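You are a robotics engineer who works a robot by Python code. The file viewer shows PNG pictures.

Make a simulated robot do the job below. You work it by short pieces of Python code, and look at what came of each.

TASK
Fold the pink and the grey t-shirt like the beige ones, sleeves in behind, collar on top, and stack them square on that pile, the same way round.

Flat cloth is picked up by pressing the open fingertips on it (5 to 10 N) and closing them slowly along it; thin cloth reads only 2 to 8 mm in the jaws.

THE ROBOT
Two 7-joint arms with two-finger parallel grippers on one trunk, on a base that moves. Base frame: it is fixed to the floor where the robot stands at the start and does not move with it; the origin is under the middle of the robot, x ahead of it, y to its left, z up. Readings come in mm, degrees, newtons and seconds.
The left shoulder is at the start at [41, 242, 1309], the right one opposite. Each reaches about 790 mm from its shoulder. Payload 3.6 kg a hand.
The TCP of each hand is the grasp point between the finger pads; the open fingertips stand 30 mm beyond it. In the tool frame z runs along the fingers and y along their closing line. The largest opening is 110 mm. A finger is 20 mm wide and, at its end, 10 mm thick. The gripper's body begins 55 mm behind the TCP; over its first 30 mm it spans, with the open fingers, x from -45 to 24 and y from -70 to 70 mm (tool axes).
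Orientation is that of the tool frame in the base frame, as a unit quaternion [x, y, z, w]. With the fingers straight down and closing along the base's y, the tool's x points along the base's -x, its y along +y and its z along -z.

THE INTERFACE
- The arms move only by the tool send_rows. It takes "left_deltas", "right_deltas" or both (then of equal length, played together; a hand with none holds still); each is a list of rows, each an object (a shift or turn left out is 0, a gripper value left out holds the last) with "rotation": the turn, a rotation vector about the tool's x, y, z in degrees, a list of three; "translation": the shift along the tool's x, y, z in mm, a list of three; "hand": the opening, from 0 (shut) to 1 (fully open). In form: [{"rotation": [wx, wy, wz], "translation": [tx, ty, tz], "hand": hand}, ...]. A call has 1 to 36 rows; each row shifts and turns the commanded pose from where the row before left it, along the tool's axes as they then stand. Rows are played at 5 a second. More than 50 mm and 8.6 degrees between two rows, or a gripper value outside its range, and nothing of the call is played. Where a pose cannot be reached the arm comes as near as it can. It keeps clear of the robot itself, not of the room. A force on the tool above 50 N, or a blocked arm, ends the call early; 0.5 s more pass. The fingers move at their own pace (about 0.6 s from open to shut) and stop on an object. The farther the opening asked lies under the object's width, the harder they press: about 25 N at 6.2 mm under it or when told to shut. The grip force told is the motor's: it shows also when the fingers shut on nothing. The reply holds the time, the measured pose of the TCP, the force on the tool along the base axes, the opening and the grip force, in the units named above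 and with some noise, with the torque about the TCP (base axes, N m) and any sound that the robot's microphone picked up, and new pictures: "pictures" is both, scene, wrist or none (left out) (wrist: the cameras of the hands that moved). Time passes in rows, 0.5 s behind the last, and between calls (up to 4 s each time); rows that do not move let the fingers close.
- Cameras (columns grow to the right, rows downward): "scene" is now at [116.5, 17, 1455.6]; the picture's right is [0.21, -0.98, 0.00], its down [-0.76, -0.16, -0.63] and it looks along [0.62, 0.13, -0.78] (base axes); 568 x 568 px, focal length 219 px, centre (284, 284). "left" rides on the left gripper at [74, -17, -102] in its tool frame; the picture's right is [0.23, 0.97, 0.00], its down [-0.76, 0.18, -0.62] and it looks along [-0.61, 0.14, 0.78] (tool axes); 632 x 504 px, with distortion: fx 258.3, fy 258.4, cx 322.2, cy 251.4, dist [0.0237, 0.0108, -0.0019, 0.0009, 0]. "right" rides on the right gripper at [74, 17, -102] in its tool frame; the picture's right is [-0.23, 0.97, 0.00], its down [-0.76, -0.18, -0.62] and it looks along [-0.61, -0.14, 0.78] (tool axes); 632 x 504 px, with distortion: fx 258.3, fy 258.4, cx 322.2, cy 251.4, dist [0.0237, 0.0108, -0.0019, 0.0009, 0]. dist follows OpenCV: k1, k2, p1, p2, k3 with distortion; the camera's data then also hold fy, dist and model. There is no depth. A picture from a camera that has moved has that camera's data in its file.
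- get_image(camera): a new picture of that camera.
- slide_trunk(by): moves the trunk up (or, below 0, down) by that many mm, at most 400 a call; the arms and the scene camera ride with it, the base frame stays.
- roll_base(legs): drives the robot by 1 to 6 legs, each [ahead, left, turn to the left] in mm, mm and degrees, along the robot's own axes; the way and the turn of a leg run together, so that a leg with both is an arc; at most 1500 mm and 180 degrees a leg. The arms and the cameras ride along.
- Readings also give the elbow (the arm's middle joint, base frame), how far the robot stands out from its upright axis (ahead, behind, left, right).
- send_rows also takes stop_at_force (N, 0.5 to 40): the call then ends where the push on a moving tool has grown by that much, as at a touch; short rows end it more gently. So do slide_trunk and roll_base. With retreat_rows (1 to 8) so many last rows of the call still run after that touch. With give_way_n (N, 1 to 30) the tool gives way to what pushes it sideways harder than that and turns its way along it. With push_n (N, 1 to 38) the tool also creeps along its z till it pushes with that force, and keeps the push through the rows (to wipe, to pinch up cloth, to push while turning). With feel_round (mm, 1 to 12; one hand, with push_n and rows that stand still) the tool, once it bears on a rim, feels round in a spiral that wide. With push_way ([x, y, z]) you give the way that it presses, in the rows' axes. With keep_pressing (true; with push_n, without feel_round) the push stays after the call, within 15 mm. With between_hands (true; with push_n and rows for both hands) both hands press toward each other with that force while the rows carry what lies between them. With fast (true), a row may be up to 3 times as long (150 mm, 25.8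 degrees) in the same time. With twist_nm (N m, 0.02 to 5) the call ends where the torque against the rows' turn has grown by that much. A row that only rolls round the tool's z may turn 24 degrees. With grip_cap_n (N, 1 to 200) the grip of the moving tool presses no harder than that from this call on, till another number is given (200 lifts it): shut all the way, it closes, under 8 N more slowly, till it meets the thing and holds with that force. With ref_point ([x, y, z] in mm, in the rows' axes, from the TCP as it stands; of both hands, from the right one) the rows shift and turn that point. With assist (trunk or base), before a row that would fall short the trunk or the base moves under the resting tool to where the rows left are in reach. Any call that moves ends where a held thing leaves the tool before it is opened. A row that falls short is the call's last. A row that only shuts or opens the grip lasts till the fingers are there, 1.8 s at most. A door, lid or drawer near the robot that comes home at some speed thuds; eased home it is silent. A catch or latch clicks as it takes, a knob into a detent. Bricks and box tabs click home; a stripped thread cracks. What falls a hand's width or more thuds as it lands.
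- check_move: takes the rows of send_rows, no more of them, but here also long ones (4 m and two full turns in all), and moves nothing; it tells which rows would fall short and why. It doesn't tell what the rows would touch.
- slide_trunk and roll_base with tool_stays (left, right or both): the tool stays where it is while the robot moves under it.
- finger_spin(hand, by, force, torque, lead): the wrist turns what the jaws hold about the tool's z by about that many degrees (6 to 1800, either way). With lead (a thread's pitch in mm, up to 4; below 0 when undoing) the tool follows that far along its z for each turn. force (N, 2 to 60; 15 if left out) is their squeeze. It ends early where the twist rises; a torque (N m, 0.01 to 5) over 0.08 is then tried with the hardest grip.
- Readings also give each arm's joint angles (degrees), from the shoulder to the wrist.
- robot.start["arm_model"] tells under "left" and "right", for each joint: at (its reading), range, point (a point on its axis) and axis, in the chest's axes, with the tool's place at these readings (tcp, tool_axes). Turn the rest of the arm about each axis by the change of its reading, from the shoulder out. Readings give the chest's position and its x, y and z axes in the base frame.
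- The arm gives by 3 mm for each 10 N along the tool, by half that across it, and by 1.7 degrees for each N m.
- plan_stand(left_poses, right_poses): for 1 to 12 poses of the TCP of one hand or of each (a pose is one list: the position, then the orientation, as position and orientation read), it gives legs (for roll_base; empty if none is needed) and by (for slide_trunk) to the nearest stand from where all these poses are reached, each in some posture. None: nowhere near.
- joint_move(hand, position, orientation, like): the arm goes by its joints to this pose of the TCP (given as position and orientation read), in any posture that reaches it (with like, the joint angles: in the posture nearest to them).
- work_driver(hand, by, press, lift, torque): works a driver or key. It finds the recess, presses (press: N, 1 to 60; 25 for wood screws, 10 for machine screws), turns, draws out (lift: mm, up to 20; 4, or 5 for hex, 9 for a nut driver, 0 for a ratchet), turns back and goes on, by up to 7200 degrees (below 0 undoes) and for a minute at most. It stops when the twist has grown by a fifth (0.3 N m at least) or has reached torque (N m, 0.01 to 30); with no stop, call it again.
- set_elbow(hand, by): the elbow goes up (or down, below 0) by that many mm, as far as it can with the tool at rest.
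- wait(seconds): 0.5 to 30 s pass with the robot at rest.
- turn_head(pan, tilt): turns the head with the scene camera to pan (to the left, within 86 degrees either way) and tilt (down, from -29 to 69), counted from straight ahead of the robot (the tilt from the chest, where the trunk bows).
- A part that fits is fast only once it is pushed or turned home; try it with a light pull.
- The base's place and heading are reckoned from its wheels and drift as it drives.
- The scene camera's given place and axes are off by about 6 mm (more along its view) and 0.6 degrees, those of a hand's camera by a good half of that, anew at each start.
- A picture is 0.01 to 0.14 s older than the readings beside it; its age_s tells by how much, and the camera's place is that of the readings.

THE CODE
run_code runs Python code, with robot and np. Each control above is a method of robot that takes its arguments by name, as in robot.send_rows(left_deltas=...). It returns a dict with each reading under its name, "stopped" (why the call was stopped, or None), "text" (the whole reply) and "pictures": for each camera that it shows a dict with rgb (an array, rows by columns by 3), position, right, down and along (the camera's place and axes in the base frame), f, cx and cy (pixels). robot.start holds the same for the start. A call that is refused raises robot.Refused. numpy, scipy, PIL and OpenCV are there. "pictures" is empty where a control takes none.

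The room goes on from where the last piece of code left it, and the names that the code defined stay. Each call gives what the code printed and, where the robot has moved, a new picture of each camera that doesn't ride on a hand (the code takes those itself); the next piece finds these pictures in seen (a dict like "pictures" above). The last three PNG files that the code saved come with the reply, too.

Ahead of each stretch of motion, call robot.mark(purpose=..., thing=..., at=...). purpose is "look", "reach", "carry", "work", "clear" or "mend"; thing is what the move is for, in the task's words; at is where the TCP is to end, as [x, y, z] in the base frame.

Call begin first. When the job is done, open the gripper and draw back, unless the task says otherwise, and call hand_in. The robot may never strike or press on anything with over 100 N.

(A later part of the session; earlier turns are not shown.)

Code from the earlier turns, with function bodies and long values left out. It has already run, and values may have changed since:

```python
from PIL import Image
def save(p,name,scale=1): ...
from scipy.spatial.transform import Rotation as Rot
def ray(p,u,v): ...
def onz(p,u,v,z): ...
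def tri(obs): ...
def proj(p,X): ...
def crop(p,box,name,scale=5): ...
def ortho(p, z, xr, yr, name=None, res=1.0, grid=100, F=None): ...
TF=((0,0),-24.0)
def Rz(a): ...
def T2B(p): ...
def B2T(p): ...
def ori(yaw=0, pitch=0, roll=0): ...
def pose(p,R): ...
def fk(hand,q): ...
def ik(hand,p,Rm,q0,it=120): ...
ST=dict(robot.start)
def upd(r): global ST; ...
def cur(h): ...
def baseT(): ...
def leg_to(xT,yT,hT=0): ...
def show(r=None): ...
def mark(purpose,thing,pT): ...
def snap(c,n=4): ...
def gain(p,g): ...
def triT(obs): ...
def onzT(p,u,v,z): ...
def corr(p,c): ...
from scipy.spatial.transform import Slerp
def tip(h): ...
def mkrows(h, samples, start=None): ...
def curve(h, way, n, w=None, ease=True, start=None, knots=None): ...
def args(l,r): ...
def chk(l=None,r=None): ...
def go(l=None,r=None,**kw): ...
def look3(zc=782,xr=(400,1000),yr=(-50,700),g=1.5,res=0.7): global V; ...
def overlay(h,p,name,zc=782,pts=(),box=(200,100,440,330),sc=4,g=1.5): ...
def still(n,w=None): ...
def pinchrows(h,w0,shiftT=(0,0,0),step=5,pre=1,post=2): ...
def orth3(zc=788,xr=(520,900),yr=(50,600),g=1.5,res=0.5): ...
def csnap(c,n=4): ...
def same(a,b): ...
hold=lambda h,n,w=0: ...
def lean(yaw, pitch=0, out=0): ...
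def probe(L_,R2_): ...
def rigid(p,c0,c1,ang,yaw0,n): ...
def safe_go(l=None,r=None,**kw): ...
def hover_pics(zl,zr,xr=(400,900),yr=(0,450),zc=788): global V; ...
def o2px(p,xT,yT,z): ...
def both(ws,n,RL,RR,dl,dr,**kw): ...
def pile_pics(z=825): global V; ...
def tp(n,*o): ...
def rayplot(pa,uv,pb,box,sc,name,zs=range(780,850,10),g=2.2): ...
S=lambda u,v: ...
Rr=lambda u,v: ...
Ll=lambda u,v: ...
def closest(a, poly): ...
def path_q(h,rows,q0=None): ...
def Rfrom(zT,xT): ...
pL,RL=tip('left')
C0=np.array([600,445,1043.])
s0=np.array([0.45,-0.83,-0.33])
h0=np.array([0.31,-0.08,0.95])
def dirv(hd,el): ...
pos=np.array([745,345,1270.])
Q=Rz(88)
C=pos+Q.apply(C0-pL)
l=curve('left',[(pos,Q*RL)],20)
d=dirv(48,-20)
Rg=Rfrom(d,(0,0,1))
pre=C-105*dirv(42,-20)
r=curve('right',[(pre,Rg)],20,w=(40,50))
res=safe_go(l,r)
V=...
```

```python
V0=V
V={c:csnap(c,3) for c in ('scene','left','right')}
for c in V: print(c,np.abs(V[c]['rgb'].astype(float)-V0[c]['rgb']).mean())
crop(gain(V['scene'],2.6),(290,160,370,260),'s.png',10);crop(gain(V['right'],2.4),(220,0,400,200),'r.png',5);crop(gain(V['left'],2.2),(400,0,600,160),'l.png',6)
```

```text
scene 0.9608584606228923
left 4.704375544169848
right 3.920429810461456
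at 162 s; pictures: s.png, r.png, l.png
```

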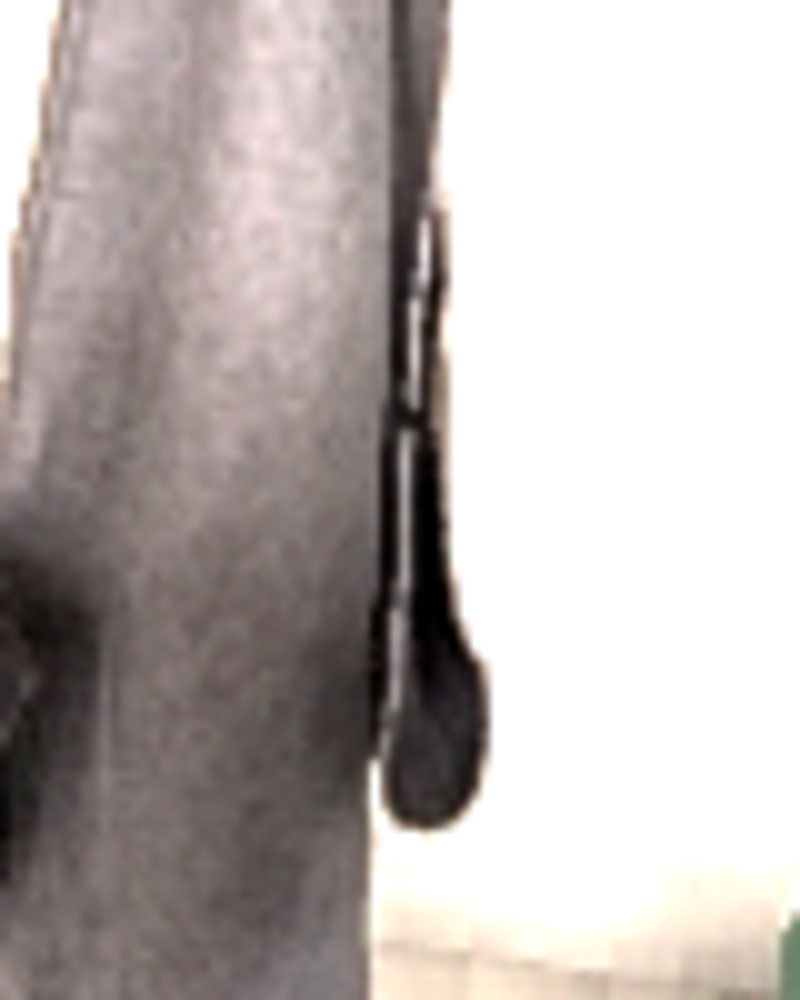

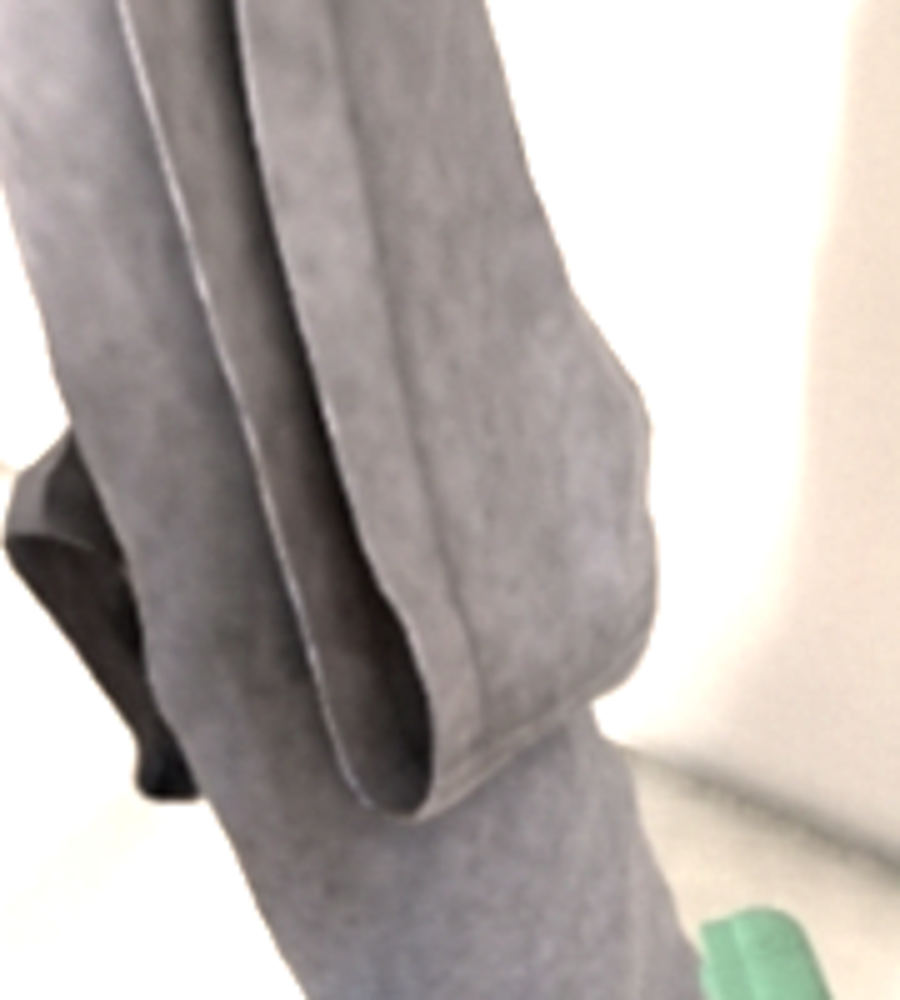

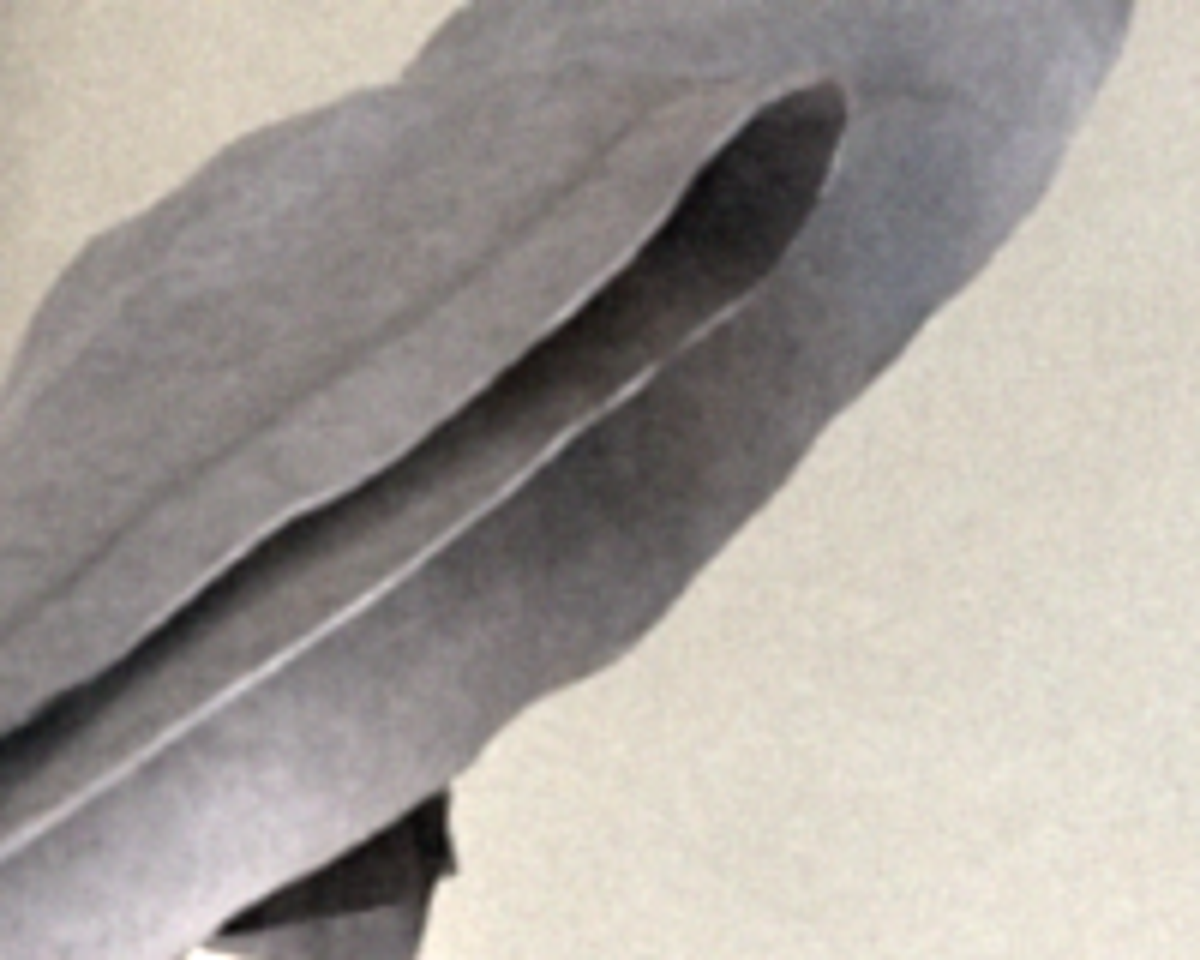

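```python
S=lambda u,v:(V['scene'],290+u/10-.5,160+v/10-.5)
Rr=lambda u,v:(V['right'],220+u/5-.5,v/5-.5)
Ll=lambda u,v:(V['left'],400+u/6-.5,v/6-.5)
print('C',triT([S(425,828),Rr(410,818),Ll(835,78)]),triT([Rr(410,818),Ll(835,78)]))
h1_r=[Rr(410,818),Rr(432,780),Rr(428,690),Rr(400,615),Rr(360,540),Rr(320,400),Rr(270,220),Rr(238,0)]
h2_r=[Rr(410,818),Rr(360,795),Rr(330,730),Rr(305,630),Rr(255,460),Rr(185,220),Rr(120,0)]
st_r=[Rr(483,745),Rr(470,640),Rr(430,520),Rr(390,320),Rr(355,120),Rr(335,0)]
se_r=[Rr(410,818),Rr(480,775),Rr(585,705),Rr(635,665),Rr(655,600)]
for uv in [(760,110),(700,170),(620,270),(500,375),(380,470)]: print('hem1',closest(Ll(*uv),h1_r))
for uv in [(845,120),(820,200),(760,285),(650,375),(500,500)]: print('hem2',closest(Ll(*uv),h2_r))
for uv in [(680,90),(600,155),(450,280),(300,385)]: print('stitch',closest(Ll(*uv),st_r))
for uv in [(700,75),(580,65),(400,85),(240,140)]: print('seam',closest(Ll(*uv),se_r))
b_s=[S(390,0),S(388,400),S(372,700),S(368,1000)]
print(B2T(V['right']['position']),B2T(V['left']['position']))
```

```text
C (array([ 710.8,  305.1, 1040.9]), [3.1, 3.9, 4.2]) (array([ 709.8,  301.4, 1048.1]), [2.6, 2.6])
hem1 (np.float64(0.08862334087366389), array([ 715.,  298., 1074.]))
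hem1 (np.float64(0.03626057738989753), array([ 718.,  303., 1077.]))
hem1 (np.float64(0.11216582962528064), array([ 727.,  323., 1034.]))
hem1 (np.float64(0.040692116304119744), array([ 739.,  341., 1018.]))
hem1 (np.float64(0.038495993472027555), array([ 744.,  343., 1058.]))
hem2 (np.float64(0.7663272221940745), array([ 709.,  304., 1047.]))
hem2 (np.float64(0.058892252088336906), array([ 707.,  310., 1049.]))
hem2 (np.float64(0.04428822017350668), array([ 708.,  318., 1054.]))
hem2 (np.float64(0.03767072347176374), array([ 709.,  313., 1107.]))
hem2 (np.float64(0.04603827916913835), array([ 715.,  319., 1128.]))
stitch (np.float64(0.06597631184530268), array([ 722.,  294., 1088.]))
stitch (np.float64(0.04497109864104273), array([ 731.,  305., 1065.]))
stitch (np.float64(0.10061372276138705), array([ 732.,  305., 1115.]))
stitch (np.float64(0.06695425071380964), array([ 739.,  310., 1136.]))
seam (np.float64(0.2107379627148335), array([ 727.,  301., 1046.]))
seam (np.float64(0.11364177232402352), array([ 742.,  302., 1043.]))
seam (np.float64(0.03718279878014602), array([ 765.,  307., 1036.]))
seam (np.float64(0.8979697886866188), array([ 785.,  315., 1037.]))
[ 610.40369307  143.94938522 1190.45165796] [ 682.44980459  242.33386025 1352.56889767]
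at 162 s; pictures: none, as the robot has not moved
```

```python
ims=[]
for k in range(4):
    upd(robot.wait(seconds=0.7))
    p=csnap('right',1);ims.append(gain(p,2.4)['rgb'][0:260,200:400])
Image.fromarray(np.hstack(ims)).resize((1600,520),Image.BICUBIC).save('seq.png')
V={c:csnap(c,3) for c in ('scene','left','right')}
a=Image.fromarray(gain(V['scene'],2.6)['rgb']).crop((290,160,370,260)).resize((800,1000),Image.BICUBIC)
b=Image.fromarray(gain(V['right'],2.4)['rgb']).crop((220,0,400,200)).resize((900,1000),Image.BICUBIC)
Image.fromarray(np.hstack([np.array(b),np.array(a)])).save('r.png')
crop(gain(V['left'],2.2),(400,0,600,160),'l.png',6)
```

```text
at 165 s; pictures: scene, seq.png, r.png, l.png
```

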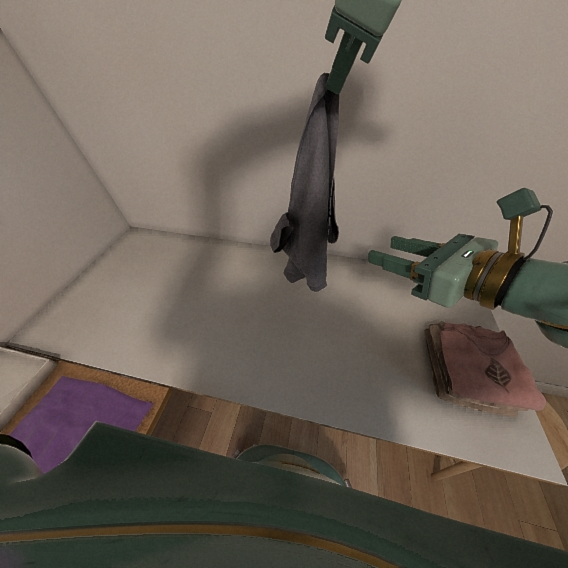

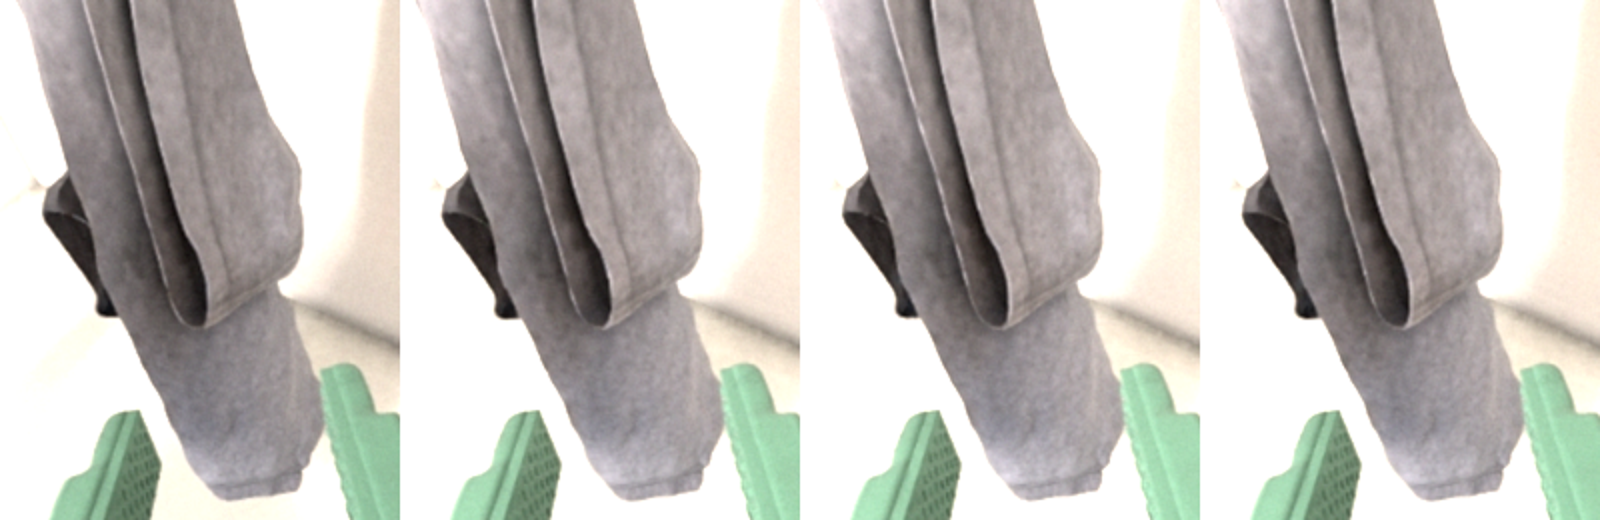

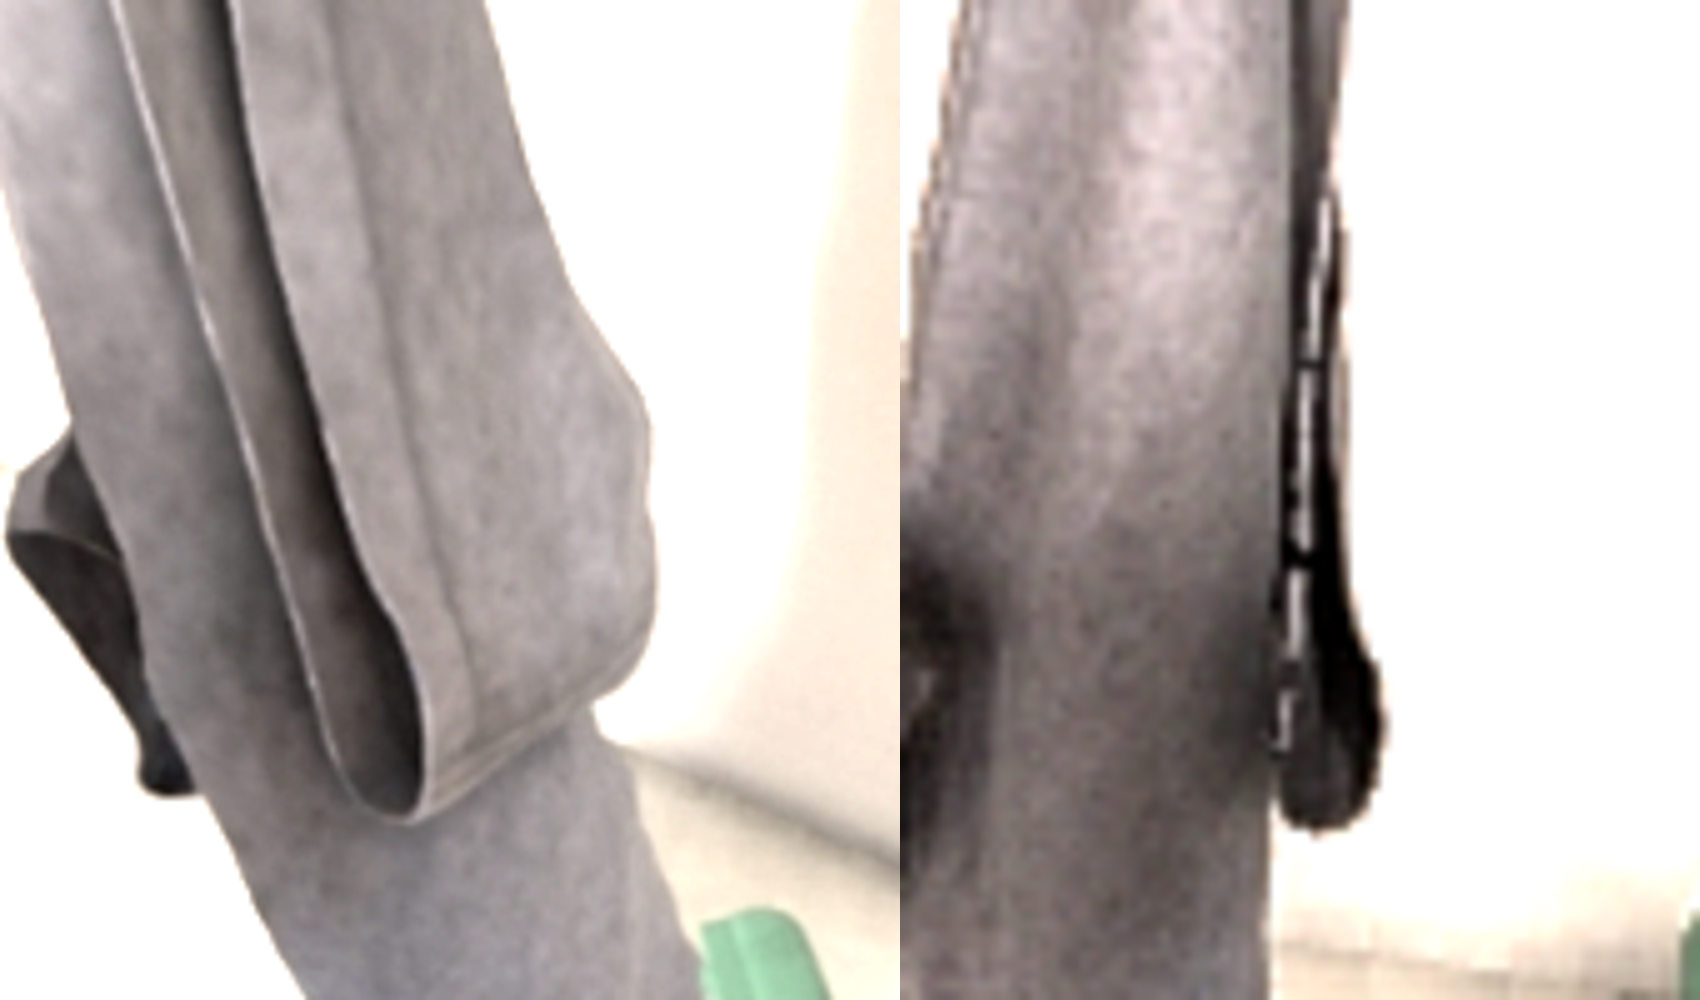

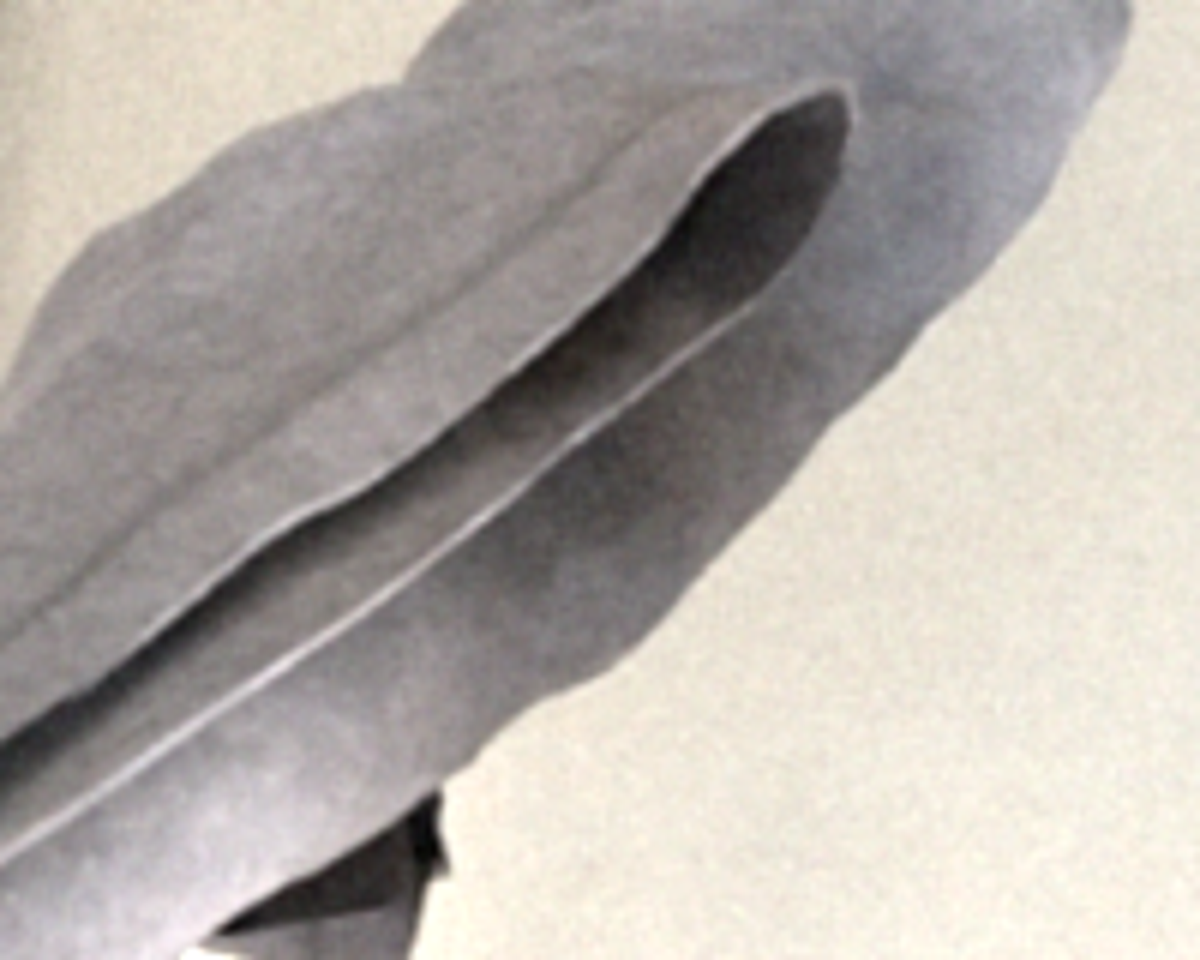

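```python
print('C',triT([S(420,830),Rr(400,820),Ll(845,90)]),triT([Rr(400,820),S(420,830)]))
def at_z(poly,z):
    return np.array([onzT(q[0],q[1],q[2],z) for q in poly])[:,:2].round(0).tolist()
Im=[]
for c,g in (('scene',2.6),('right',2.4),('left',2.2)):
    ortho(gain(V[c],g),1057,(660,820),(250,410),'o.png',0.3,F=TF,grid=20);Im.append(np.array(Image.open('o.png').convert('RGB')))
Image.fromarray(np.hstack(Im)).save('o.png')
```

```text
C (array([ 709.2,  305.9, 1041.4]), [3.1, 3.8, 4.2]) (array([ 707.4,  307.9, 1042.3]), [2.5, 2.5])
at 165 s; pictures: o.png
```

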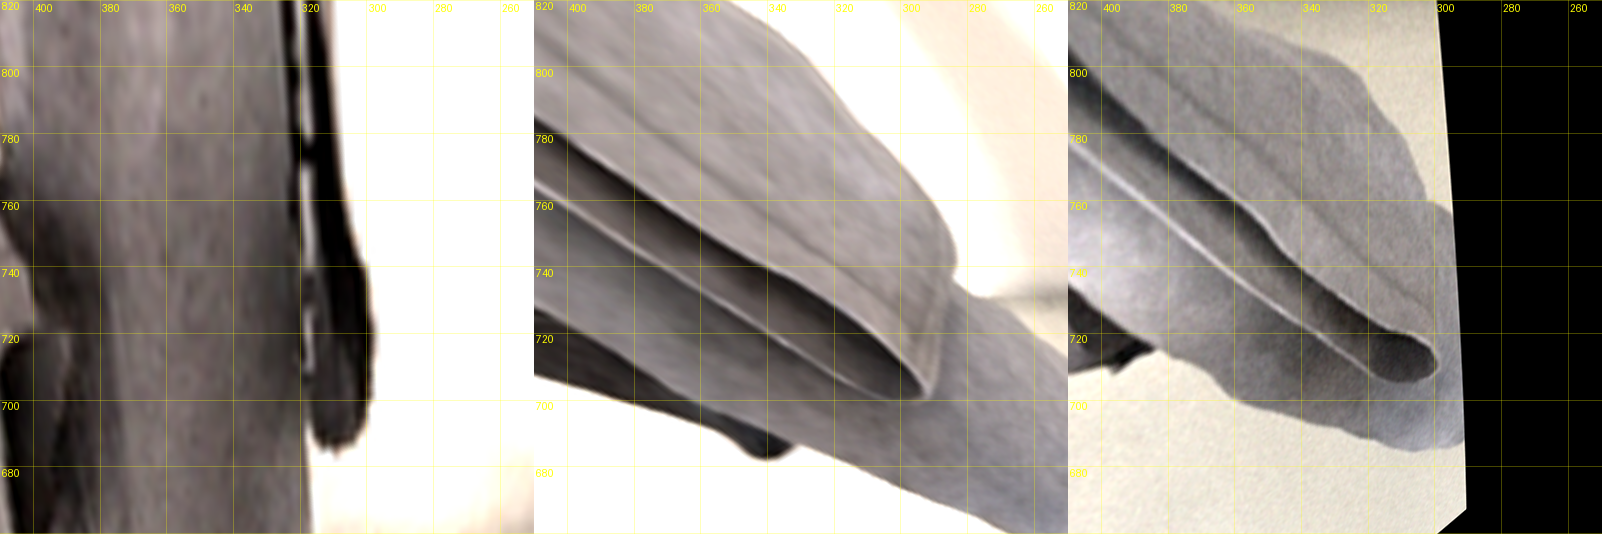

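```python
G=np.array([734,311,1057.])
for hd in (28,32,36,40,44):
    d=dirv(hd,-17);Rg=Rfrom(d,(0.2,0.05,1))
    r=curve('right',[(G-50*dirv(hd-8,-15),Rfrom(dirv(hd+6,-18),(0.2,0.05,1))),(G,Rg)],12,w=(49,44))
    t=robot.check_move(**args(None,r))['text'];print(hd,t[:150])
    if 'every row' in t: break
mark('reach','grey t-shirt',G)
res=safe_go(None,r)
p=csnap('right',2);save(gain(p,1.8),'r.png',2);crop(gain(csnap('scene',3),2.4),(280,160,420,300),'s.png',6)
```

```text
28 every row is in reach
stopped: None
right joints allow a turn about the tool's z of: [290.0, -160.0]
left [ 728.2  337.7 1292.9] z [ 0.58  0.25 -0.77] y [-0.81  0.23 -0.54] F [-0.3 -0.1 -0.6] w 3.2 g 25.8 q [ 156   -1 -122   77  143  -96  173] el [ 449.  525. 1442.]
right [ 707.9  297.5 1066.5] z [ 0.84  0.45 -0.29] y [ 0.46 -0.89 -0.05] F [ 0.1 -0.3  0. ] w 42.8 g 0.0 q [ 109   29 -115  127   26  -75  -50] el [ 548.  -57. 1230.]
t 167.7 base [196. 313.] -0.2 chest [ 248.  316. 1190.] bow 8.3 [-304.0, 459.0]
at 168 s; pictures: scene, r.png, s.png
```

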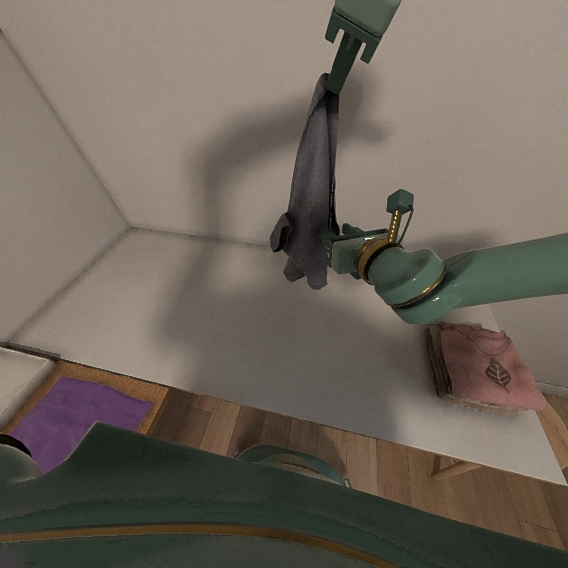

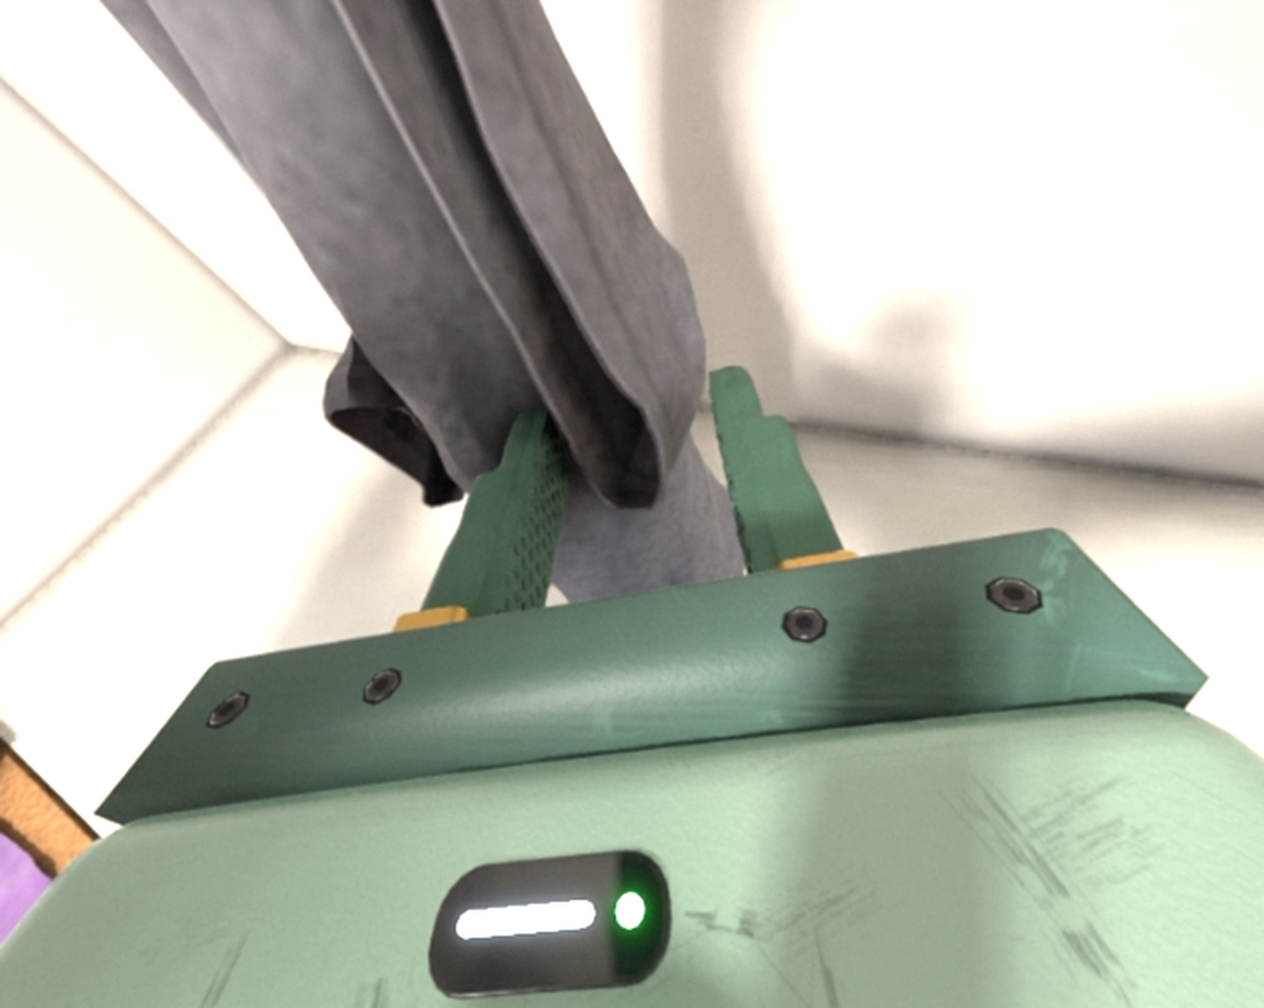

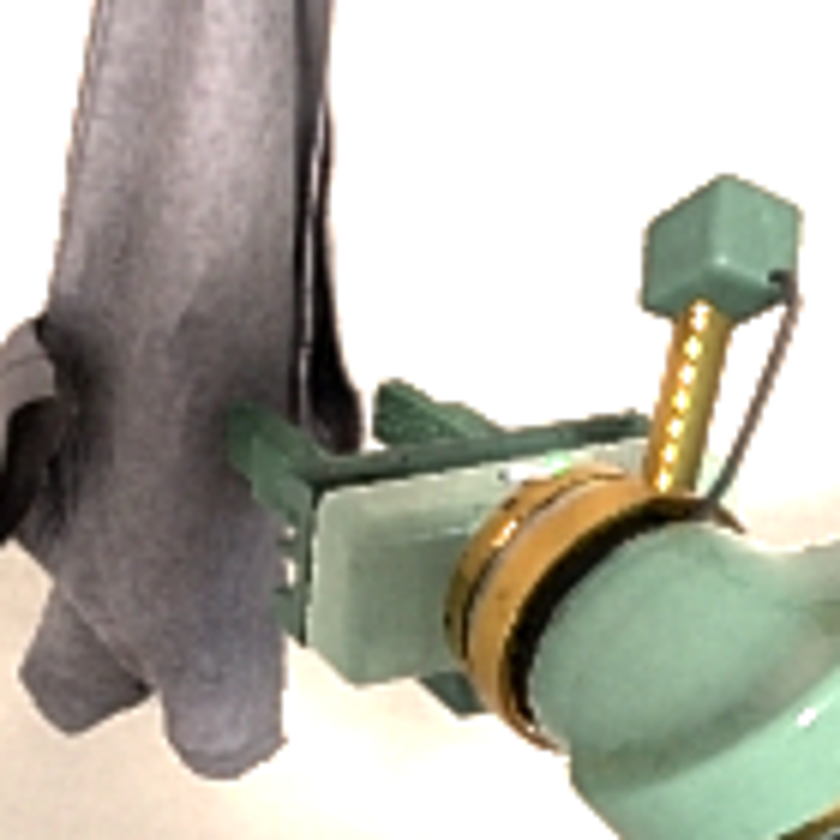

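```python
pR,RR_=tip('right');pL,RL2=tip('left')
dz=B2T(RR_.apply([0,0,1]))
def spread_paths(pR0,n,RLf,RRf,mid,D=218):
    u=np.arange(1,n+1)/n;u=0.45*u+0.55*(3*u*u-2*u**3)
    v0=pR0-pL;d0=np.linalg.norm(v0);v0=v0/d0;v1=np.array([0,-1.,0])
    om=np.arccos(v0@v1);pLf=np.array(mid)+[0,D/2,0]
    SL=Slerp([0,1],Rot.concatenate([RL2,RLf]));SR=Slerp([0,1],Rot.concatenate([RR_,RRf]))
    l=[];r=[]
    for s in u:
        v=(np.sin((1-s)*om)*v0+np.sin(s*om)*v1)/np.sin(om);a=pL+(pLf-pL)*s
        l.append((a,SL(s),0));r.append((a+v*(d0+(D-d0)*s-14*np.sin(np.pi*s)),SR(s),0))
    return l,r
for RLf,RRf in [(ori(0,15,-25),ori(-90,45,10)),(ori(0,15,-25),ori(-90,35,20)),(ori(0,20,-30),ori(-90,30,30))]:
    l,r=spread_paths(pR+3*dz,20,RLf,RRf,(690,340,1215));chk(l,r);print(path_q('left',l),path_q('right',r))
```

```text
left_deltas 20 max step 9.1 5.4
right_deltas 20 max step 12.8 5.1
every row is in reach
(array([135.,  46., -98., 100., 147., -89.,  79.]), np.float64(0.5), [array([ 464.,  759., 1327.]), array([ 638.,  542., 1408.])]) (array([ 164.,   27., -126.,  121.,  109.,  -56., -169.]), np.float64(12.0), [array([ 398.,  -50., 1443.]), array([ 537.,  193., 1368.])])
left_deltas 20 max step 9.1 5.4
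right_deltas 20 max step 13.0 4.8
every row is in reach
(array([135.,  46., -98., 100., 147., -89.,  79.]), np.float64(0.5), [array([ 464.,  759., 1327.]), array([ 638.,  542., 1408.])]) (array([ 120.,   40.,  -77.,  115.,  117.,  -95., -169.]), np.float64(0.5), [array([ 500., -108., 1289.]), array([ 571.,  156., 1384.])])
left_deltas 20 max step 9.4 5.5
right_deltas 20 max step 13.1 4.6
every row is in reach
(array([134.,  50., -98., 105., 142., -80.,  74.]), np.float64(0.4), [array([ 452.,  778., 1315.]), array([ 625.,  559., 1394.])]) (array([  96.,   36.,  -49.,  112.,  122., -110., -169.]), np.float64(0.5), [array([ 530.,  -95., 1198.]), array([ 594.,  121., 1380.])])
at 169 s; pictures: scene
```

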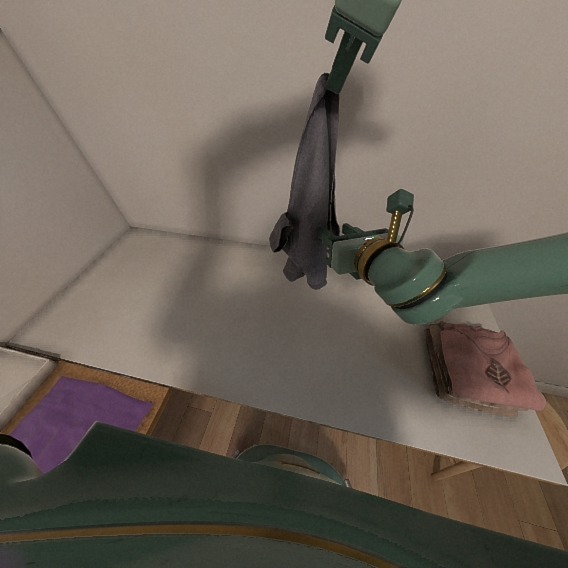

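```python
mark('reach','grey t-shirt',pR+3*dz)
rr=[(pR+dz*min(3,k+1),RR_,w) for k,w in enumerate([32,20,9,0,0])]
res=go(None,rr)
p=csnap('right',1);crop(gain(p,2.0),(200,100,440,330),'r0.png',3)
if ST['right_gripper_width']<6:
    pR,RR_=tip('right');pL,RL2=tip('left')
    l,r=spread_paths(pR,20,ori(0,15,-25),ori(-82,35,18),(690,340,1215))
    mark('carry','grey t-shirt',r[-1][0])
    res=safe_go(l,r)
    V={c:csnap(c,2) for c in ('scene','left','right')}
    save(gain(V['scene'],1.8),'s.png',2)
    Image.fromarray(np.hstack([gain(V['left'],1.8)['rgb'],gain(V['right'],1.8)['rgb']])).save('lr.png')
```

```text
stopped: None
right joints allow a turn about the tool's z of: [290.0, -160.0]
left [ 728.2  337.6 1292.9] z [ 0.58  0.25 -0.77] y [-0.81  0.23 -0.54] F [-0.4 -0.2 -0.6] w 3.2 g 24.8 q [ 156   -1 -122   77  143  -96  173] el [ 449.  525. 1442.]
right [ 711.2  298.6 1064.9] z [ 0.84  0.45 -0.29] y [ 0.46 -0.89 -0.05] F [-0.1 -0.4  0.2] w 2.9 g 7.5 q [ 109   29 -115  126   26  -75  -50] el [ 549.  -55. 1228.]
t 174.6 base [196. 313.] -0.2 chest [ 248.  316. 1190.] bow 8.3 [-304.0, 459.0]
stopped: None
left joints allow a turn about the tool's z of: [310.0, -110.0] | right joints allow a turn about the tool's z of: [360.0, 0.0]
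left [ 681.1  461.7 1241.3] z [ 0.23 -0.42 -0.88] y [ 0.1   0.91 -0.41] F [ 0.3 -0.2 -0.5] w 3.2 g 24.9 q [133  46 -95 101 146 -91  82] el [ 467.  761. 1321.]
right [ 673.1  222.1 1238.9] z [ 0.54  0.31 -0.78] y [0.79 0.14 0.6 ] F [-0.3 -0.1 -0.2] w 2.9 g 7.9 q [ 116   38  -70  114  118 -104 -173] el [ 514.  -97. 1274.]
t 179.1 base [196. 313.] -0.2 chest [ 249.  315. 1190.] bow 8.4 [-304.0, 459.0]
at 179 s; pictures: scene, r0.png, s.png, lr.png
```

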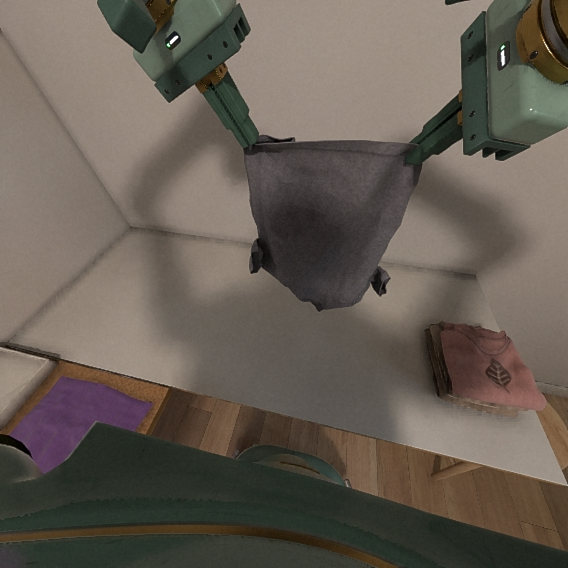

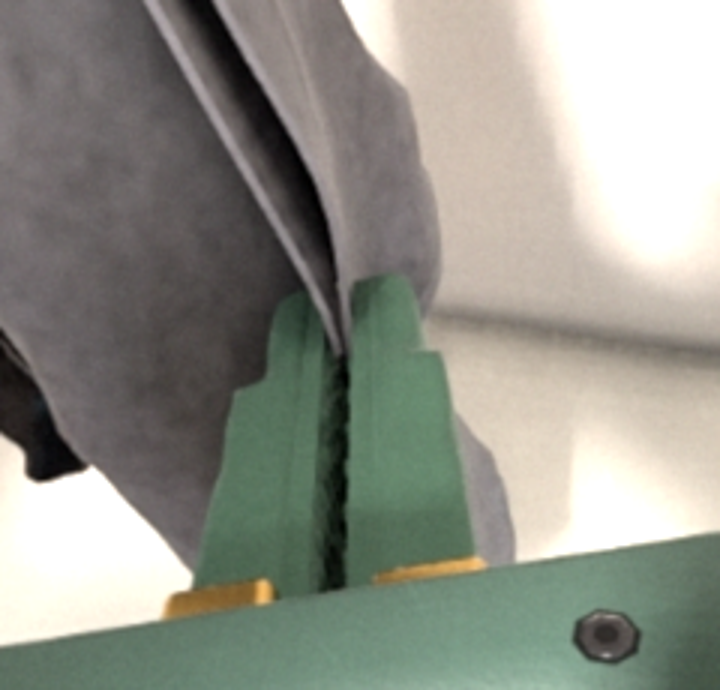

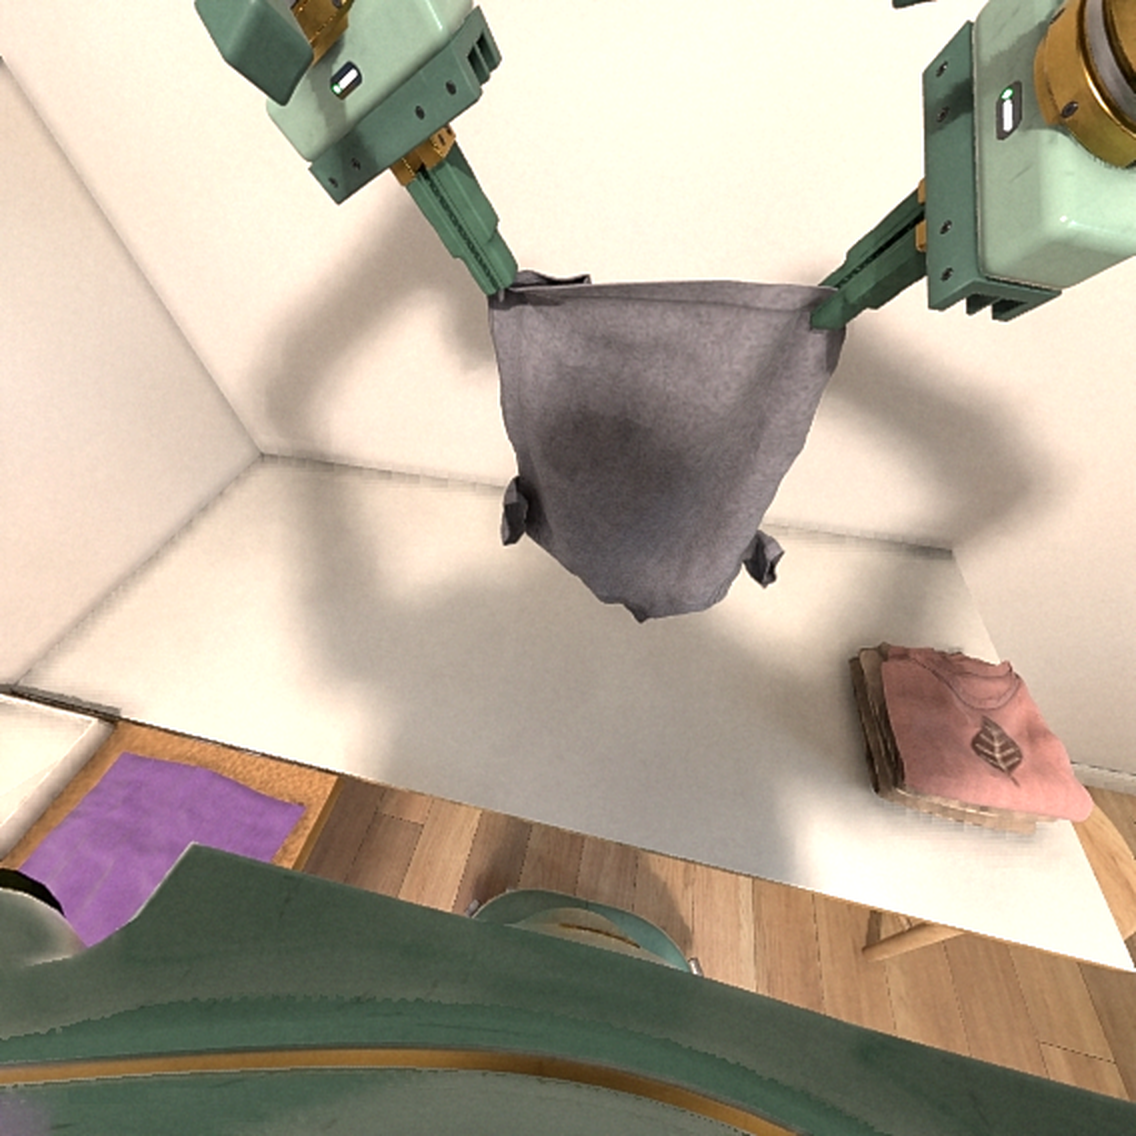

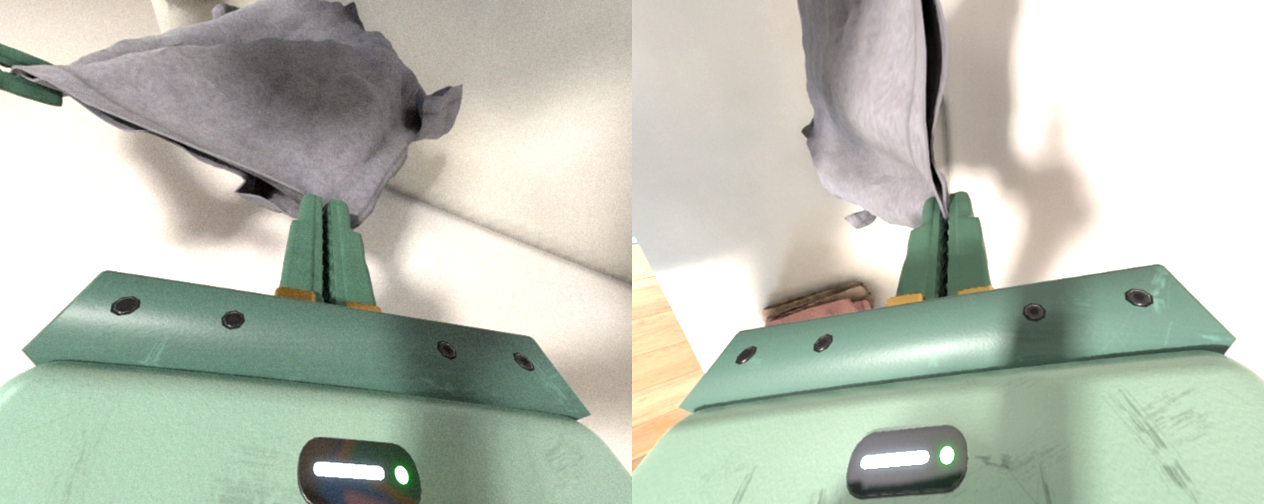

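```python
V={c:csnap(c,5) for c in ('scene','left','right')}
crop(gain(V['scene'],2.8),(230,120,440,330),'s.png',6);crop(gain(V['left'],2.2),(150,0,480,250),'l.png',4);crop(gain(V['right'],2.0),(140,0,380,250),'r.png',4)
```

```text
at 180 s; pictures: s.png, l.png, r.png
```

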